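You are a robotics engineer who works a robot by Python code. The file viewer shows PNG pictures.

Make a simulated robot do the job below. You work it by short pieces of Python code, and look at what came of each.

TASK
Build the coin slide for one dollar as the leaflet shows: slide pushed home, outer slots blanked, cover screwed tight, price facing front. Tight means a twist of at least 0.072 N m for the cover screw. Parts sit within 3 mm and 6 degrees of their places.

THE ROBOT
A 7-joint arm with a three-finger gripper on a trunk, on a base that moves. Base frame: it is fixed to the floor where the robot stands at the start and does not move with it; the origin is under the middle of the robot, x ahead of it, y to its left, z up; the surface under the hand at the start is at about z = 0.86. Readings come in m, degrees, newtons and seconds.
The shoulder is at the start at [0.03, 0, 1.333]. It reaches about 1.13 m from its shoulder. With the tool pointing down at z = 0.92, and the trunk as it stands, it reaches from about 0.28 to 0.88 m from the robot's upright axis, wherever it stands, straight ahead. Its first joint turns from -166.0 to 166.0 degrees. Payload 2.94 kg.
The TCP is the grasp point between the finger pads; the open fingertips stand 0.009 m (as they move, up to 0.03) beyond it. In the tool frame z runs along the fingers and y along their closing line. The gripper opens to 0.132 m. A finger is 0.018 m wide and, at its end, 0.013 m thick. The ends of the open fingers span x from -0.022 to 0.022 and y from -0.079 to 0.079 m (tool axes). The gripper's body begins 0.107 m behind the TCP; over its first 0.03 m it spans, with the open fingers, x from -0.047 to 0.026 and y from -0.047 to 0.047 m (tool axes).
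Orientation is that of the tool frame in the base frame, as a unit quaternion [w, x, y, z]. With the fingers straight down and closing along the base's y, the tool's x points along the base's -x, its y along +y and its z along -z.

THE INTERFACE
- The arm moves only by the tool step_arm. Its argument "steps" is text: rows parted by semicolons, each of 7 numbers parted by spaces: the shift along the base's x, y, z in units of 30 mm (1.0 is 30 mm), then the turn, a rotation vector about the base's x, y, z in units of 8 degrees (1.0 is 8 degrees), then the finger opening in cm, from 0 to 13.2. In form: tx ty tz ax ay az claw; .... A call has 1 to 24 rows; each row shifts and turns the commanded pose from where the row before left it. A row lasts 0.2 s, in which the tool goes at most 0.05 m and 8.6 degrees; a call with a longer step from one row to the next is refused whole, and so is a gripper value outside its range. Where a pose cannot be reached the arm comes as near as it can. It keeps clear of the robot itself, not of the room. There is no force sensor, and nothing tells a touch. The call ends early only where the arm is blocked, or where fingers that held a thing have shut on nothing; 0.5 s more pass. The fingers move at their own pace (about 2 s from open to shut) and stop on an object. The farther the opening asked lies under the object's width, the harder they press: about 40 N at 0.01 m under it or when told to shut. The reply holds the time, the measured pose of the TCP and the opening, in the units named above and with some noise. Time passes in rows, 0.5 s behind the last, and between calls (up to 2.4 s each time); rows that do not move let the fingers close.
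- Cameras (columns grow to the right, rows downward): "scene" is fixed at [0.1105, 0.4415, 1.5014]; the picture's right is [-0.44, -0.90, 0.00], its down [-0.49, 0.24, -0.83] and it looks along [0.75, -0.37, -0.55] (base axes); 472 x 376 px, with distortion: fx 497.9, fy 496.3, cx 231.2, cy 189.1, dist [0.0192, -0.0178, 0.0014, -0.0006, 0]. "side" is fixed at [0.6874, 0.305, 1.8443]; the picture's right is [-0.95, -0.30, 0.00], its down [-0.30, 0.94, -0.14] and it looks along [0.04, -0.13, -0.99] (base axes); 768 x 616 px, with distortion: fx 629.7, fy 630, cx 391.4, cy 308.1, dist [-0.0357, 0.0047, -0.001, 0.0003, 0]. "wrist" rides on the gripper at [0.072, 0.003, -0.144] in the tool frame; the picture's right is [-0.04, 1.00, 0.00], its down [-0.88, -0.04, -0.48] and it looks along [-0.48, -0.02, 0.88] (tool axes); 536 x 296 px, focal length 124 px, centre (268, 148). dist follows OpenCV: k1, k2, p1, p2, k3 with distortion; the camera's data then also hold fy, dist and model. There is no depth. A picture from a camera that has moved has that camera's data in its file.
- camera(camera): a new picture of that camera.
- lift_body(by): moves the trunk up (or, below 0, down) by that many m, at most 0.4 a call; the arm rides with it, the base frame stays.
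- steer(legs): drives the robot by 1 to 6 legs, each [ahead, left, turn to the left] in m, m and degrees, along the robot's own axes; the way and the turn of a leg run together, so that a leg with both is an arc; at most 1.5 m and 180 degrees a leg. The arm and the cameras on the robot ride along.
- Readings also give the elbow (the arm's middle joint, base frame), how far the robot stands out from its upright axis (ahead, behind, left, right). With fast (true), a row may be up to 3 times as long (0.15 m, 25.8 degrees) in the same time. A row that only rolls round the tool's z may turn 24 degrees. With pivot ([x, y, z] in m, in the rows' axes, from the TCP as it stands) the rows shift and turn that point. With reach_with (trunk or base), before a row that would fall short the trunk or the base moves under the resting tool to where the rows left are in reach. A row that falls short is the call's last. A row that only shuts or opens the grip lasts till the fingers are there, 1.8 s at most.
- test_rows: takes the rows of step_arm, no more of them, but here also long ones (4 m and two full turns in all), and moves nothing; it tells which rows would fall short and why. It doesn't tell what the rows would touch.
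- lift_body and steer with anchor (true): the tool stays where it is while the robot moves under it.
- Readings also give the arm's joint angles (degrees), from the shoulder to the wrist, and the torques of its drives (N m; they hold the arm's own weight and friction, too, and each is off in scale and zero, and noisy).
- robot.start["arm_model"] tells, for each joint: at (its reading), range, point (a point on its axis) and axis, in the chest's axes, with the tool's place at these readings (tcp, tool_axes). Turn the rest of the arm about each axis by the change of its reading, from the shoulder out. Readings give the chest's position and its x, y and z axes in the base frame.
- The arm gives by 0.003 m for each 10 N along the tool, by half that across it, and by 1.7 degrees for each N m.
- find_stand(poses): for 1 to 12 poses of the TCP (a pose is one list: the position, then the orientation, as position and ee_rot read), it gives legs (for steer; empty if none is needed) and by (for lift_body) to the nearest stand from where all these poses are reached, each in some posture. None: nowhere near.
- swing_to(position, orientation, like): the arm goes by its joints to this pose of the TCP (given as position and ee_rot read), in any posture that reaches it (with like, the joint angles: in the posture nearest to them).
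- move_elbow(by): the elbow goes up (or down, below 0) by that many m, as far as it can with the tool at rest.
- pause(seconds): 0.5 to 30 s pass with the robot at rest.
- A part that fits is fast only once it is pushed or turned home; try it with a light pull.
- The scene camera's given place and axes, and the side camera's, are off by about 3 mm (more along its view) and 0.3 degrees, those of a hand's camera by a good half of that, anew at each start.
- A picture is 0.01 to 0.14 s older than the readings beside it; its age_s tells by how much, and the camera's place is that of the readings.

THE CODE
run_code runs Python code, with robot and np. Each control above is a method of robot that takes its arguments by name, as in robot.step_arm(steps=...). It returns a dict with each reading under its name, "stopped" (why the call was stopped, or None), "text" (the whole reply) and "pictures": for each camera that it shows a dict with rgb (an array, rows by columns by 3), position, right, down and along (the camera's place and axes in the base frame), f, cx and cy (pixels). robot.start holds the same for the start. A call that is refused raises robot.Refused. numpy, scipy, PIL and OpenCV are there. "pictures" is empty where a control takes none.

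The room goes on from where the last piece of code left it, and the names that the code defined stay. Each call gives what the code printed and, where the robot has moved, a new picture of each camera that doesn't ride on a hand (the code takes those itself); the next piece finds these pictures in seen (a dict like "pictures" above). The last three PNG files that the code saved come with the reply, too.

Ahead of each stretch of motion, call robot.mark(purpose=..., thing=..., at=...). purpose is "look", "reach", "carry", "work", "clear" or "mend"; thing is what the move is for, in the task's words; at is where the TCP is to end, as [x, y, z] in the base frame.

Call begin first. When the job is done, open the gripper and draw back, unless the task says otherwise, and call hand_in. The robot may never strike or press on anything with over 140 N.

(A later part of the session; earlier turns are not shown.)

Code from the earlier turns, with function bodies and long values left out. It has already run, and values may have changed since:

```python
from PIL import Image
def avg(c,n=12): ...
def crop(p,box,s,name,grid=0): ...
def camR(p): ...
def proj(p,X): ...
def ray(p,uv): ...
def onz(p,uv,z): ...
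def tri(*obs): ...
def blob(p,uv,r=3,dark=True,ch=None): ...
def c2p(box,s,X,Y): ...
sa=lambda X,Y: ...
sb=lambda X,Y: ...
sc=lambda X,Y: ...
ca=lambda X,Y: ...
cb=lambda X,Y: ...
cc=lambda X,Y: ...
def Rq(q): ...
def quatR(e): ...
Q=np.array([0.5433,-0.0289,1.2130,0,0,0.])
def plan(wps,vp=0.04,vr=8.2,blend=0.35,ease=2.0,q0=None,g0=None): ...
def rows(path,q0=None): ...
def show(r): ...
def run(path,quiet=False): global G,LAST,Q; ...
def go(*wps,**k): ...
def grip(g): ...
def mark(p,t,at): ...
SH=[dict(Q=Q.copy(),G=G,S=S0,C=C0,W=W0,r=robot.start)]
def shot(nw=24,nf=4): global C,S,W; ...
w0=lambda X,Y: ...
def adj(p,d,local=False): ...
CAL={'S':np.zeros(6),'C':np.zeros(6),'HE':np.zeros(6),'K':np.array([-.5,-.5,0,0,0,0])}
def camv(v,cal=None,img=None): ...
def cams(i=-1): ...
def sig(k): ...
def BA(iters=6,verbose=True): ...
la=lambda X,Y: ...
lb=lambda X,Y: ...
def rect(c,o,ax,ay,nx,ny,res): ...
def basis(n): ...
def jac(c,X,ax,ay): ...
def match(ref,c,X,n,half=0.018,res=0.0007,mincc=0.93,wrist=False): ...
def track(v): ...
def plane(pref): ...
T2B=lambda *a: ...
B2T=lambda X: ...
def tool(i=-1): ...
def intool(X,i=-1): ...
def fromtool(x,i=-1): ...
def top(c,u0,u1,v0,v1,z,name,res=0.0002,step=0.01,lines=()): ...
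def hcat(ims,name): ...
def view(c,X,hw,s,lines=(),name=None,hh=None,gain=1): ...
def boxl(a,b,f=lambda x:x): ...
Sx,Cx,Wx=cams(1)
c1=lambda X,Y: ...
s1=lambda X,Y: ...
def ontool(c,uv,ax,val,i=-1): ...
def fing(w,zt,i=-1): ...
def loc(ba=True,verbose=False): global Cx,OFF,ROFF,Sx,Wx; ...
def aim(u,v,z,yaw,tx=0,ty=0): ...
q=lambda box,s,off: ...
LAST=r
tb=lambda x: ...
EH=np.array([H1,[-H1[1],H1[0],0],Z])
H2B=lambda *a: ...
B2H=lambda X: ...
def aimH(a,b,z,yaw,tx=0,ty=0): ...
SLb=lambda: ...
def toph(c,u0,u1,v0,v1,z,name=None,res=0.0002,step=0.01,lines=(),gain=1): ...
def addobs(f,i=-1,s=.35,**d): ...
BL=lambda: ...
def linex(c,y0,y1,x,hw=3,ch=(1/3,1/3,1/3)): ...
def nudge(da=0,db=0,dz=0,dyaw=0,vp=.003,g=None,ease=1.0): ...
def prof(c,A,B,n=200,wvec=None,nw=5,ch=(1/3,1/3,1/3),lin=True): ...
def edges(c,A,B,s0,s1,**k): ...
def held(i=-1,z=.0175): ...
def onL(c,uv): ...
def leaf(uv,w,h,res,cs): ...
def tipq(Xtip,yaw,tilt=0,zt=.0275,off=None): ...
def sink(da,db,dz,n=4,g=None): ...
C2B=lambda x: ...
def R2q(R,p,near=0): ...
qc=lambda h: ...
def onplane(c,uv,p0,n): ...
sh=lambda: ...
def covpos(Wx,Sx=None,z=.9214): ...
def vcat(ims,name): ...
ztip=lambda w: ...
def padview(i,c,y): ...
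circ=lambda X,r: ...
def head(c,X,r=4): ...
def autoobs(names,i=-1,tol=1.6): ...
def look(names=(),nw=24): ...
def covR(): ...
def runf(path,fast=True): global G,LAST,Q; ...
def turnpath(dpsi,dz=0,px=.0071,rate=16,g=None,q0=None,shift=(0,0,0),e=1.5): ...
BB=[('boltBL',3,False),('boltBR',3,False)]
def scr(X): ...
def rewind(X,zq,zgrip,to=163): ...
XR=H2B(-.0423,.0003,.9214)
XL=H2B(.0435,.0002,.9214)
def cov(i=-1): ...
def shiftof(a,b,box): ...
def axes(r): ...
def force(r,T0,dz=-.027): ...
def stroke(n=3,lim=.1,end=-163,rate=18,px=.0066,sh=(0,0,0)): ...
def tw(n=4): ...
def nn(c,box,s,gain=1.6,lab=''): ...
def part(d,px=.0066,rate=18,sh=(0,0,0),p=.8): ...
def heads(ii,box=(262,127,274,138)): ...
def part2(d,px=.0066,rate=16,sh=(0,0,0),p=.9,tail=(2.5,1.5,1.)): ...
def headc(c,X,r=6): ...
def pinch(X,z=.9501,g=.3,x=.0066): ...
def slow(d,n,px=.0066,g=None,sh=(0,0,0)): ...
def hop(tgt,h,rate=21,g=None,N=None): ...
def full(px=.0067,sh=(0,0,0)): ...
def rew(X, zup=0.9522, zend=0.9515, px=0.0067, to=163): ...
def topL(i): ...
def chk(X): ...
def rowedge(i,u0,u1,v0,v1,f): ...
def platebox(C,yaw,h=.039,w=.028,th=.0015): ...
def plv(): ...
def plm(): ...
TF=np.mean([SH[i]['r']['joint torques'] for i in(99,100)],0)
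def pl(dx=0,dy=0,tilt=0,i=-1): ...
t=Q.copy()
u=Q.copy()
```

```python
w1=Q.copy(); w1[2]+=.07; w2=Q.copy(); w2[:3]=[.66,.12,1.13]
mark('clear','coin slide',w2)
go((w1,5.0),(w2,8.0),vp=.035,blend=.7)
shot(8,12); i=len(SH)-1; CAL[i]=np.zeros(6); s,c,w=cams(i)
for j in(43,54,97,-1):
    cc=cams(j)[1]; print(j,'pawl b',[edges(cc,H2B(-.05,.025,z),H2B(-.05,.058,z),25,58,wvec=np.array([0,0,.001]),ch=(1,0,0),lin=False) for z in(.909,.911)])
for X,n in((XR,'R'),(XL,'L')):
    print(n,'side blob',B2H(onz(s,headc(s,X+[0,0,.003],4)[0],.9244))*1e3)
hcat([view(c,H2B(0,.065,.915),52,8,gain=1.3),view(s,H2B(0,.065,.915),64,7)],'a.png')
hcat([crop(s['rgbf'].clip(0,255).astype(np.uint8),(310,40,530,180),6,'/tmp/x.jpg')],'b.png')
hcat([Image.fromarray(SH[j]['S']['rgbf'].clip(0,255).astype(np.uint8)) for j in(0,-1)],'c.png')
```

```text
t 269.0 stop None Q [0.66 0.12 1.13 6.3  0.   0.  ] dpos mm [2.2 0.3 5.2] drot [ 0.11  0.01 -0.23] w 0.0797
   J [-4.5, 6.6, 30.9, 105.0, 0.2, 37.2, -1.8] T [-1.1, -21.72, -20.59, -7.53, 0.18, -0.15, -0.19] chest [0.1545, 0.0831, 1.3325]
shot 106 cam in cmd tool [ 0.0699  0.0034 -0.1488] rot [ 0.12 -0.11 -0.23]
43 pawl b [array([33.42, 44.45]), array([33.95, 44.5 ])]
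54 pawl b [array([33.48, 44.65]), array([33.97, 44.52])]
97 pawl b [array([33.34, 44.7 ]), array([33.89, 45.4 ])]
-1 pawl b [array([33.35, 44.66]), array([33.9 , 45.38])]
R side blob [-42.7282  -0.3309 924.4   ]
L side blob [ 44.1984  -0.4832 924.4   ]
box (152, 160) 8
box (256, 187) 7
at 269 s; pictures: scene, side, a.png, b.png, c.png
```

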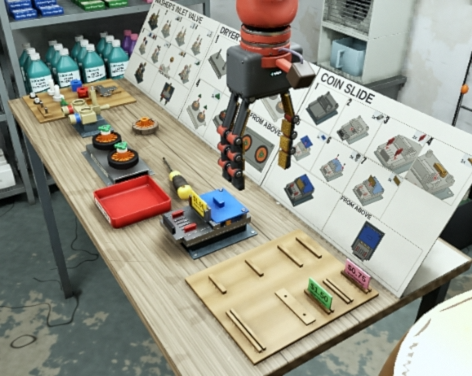

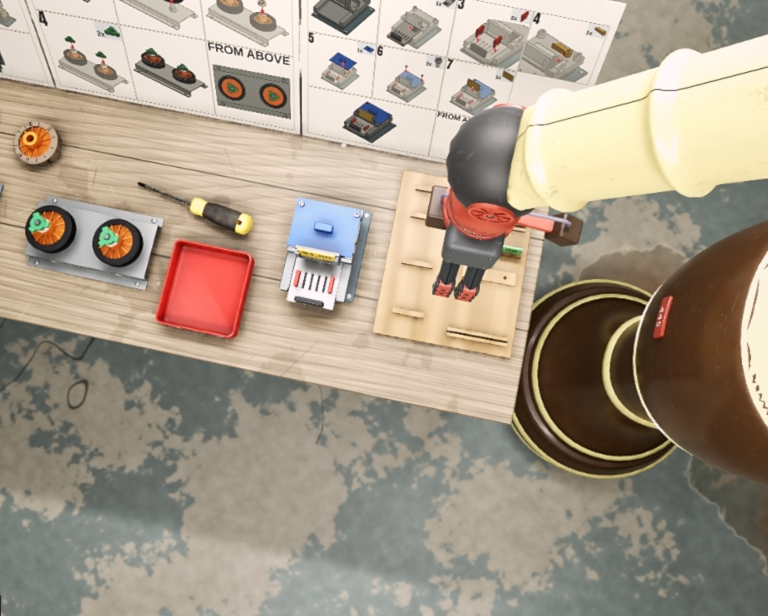

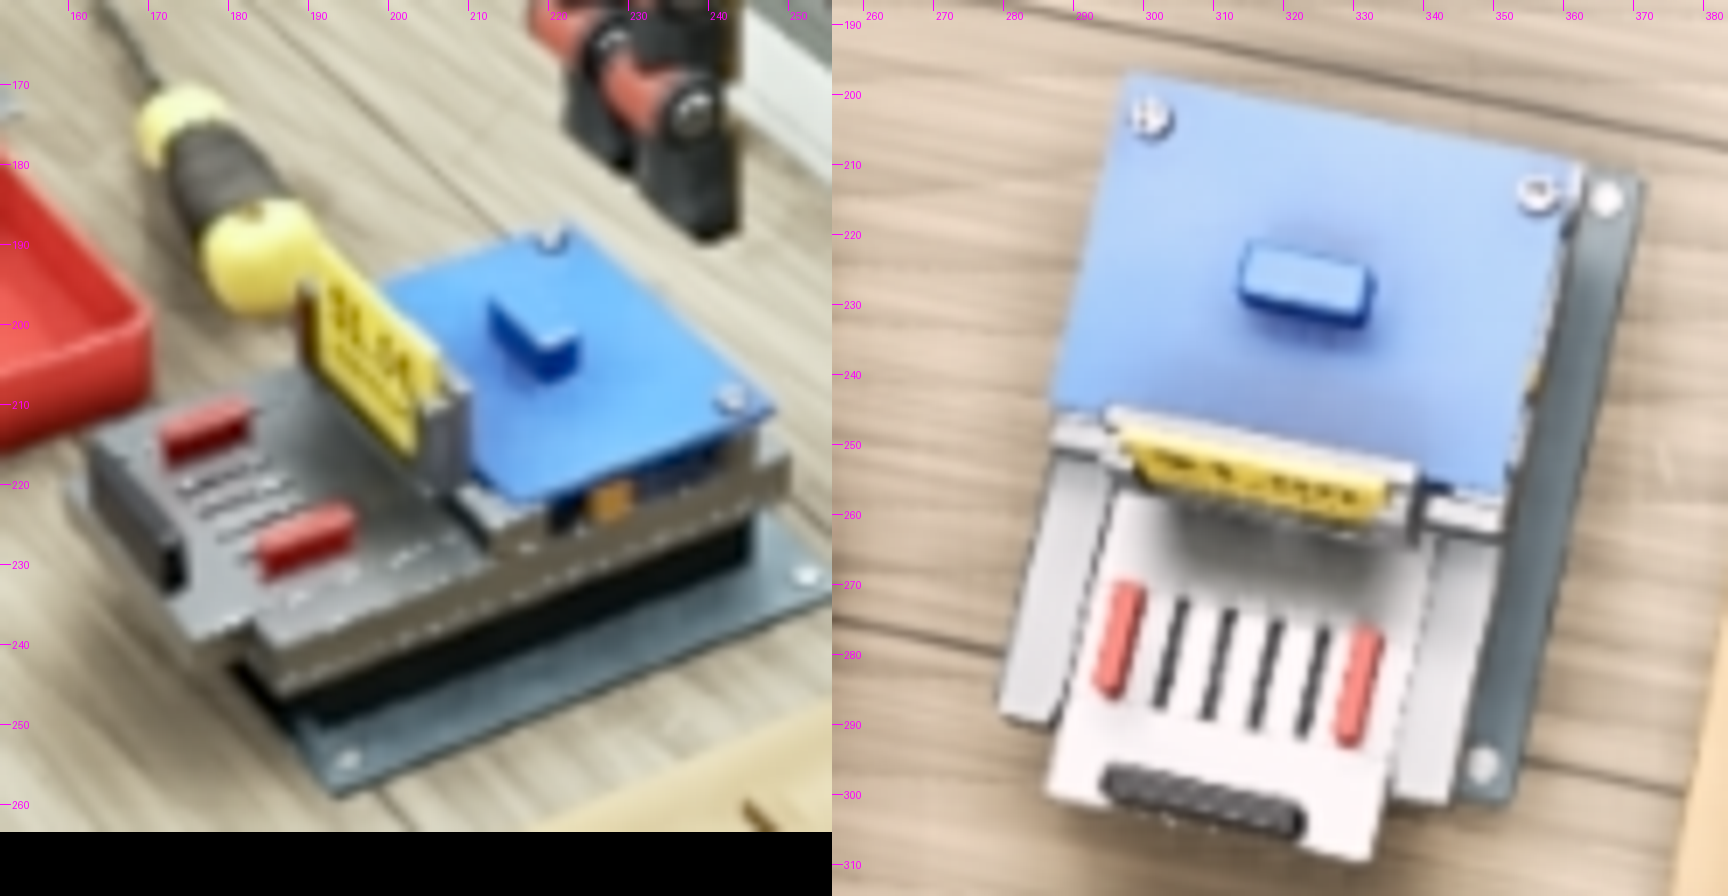

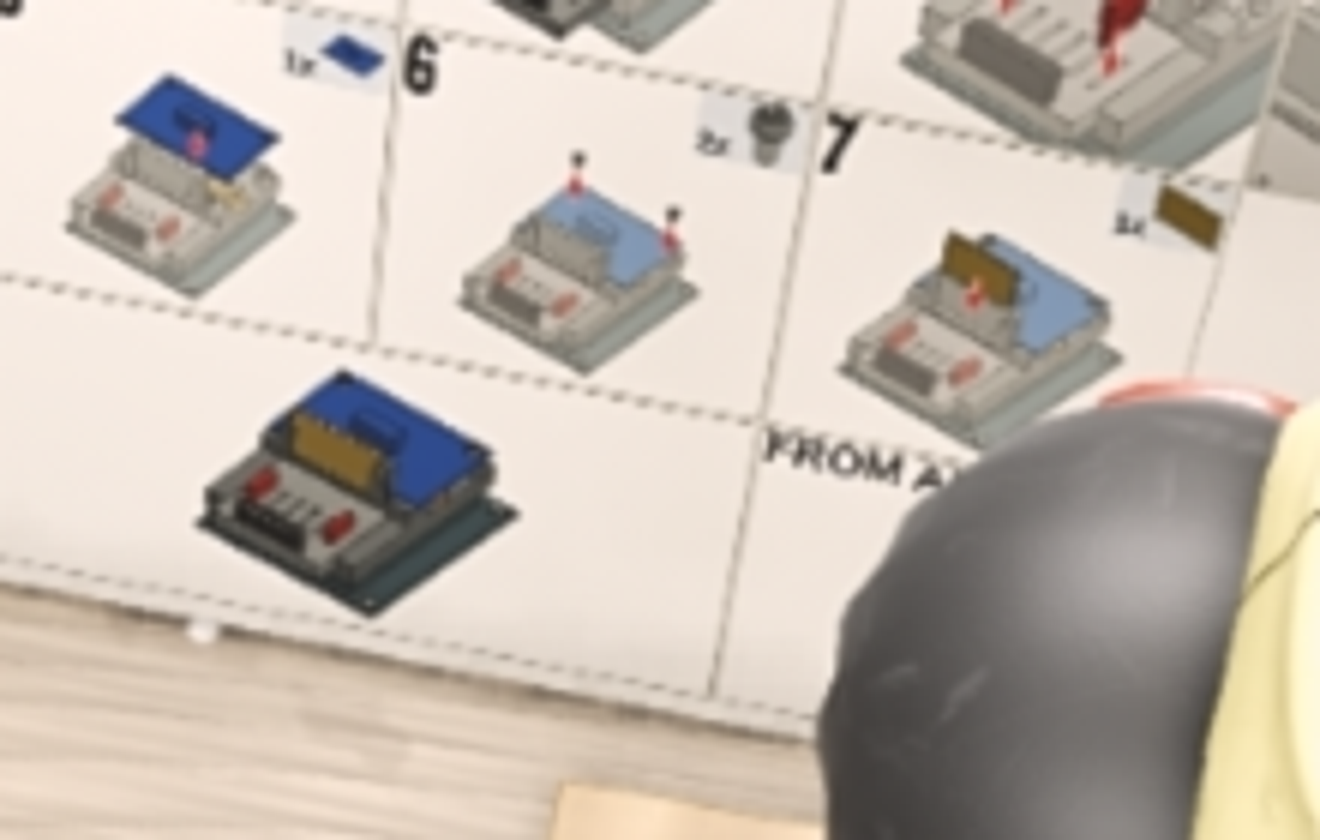

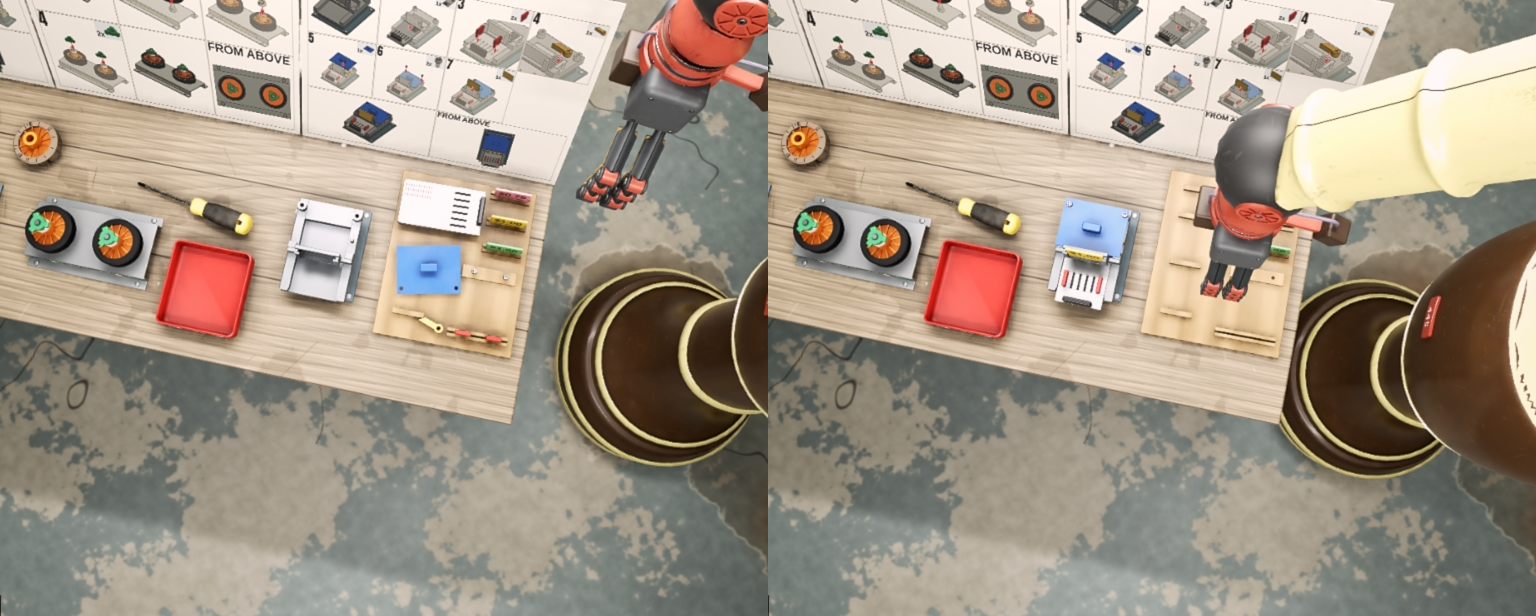

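Request:
hand_in()

```text
Handed in.
```

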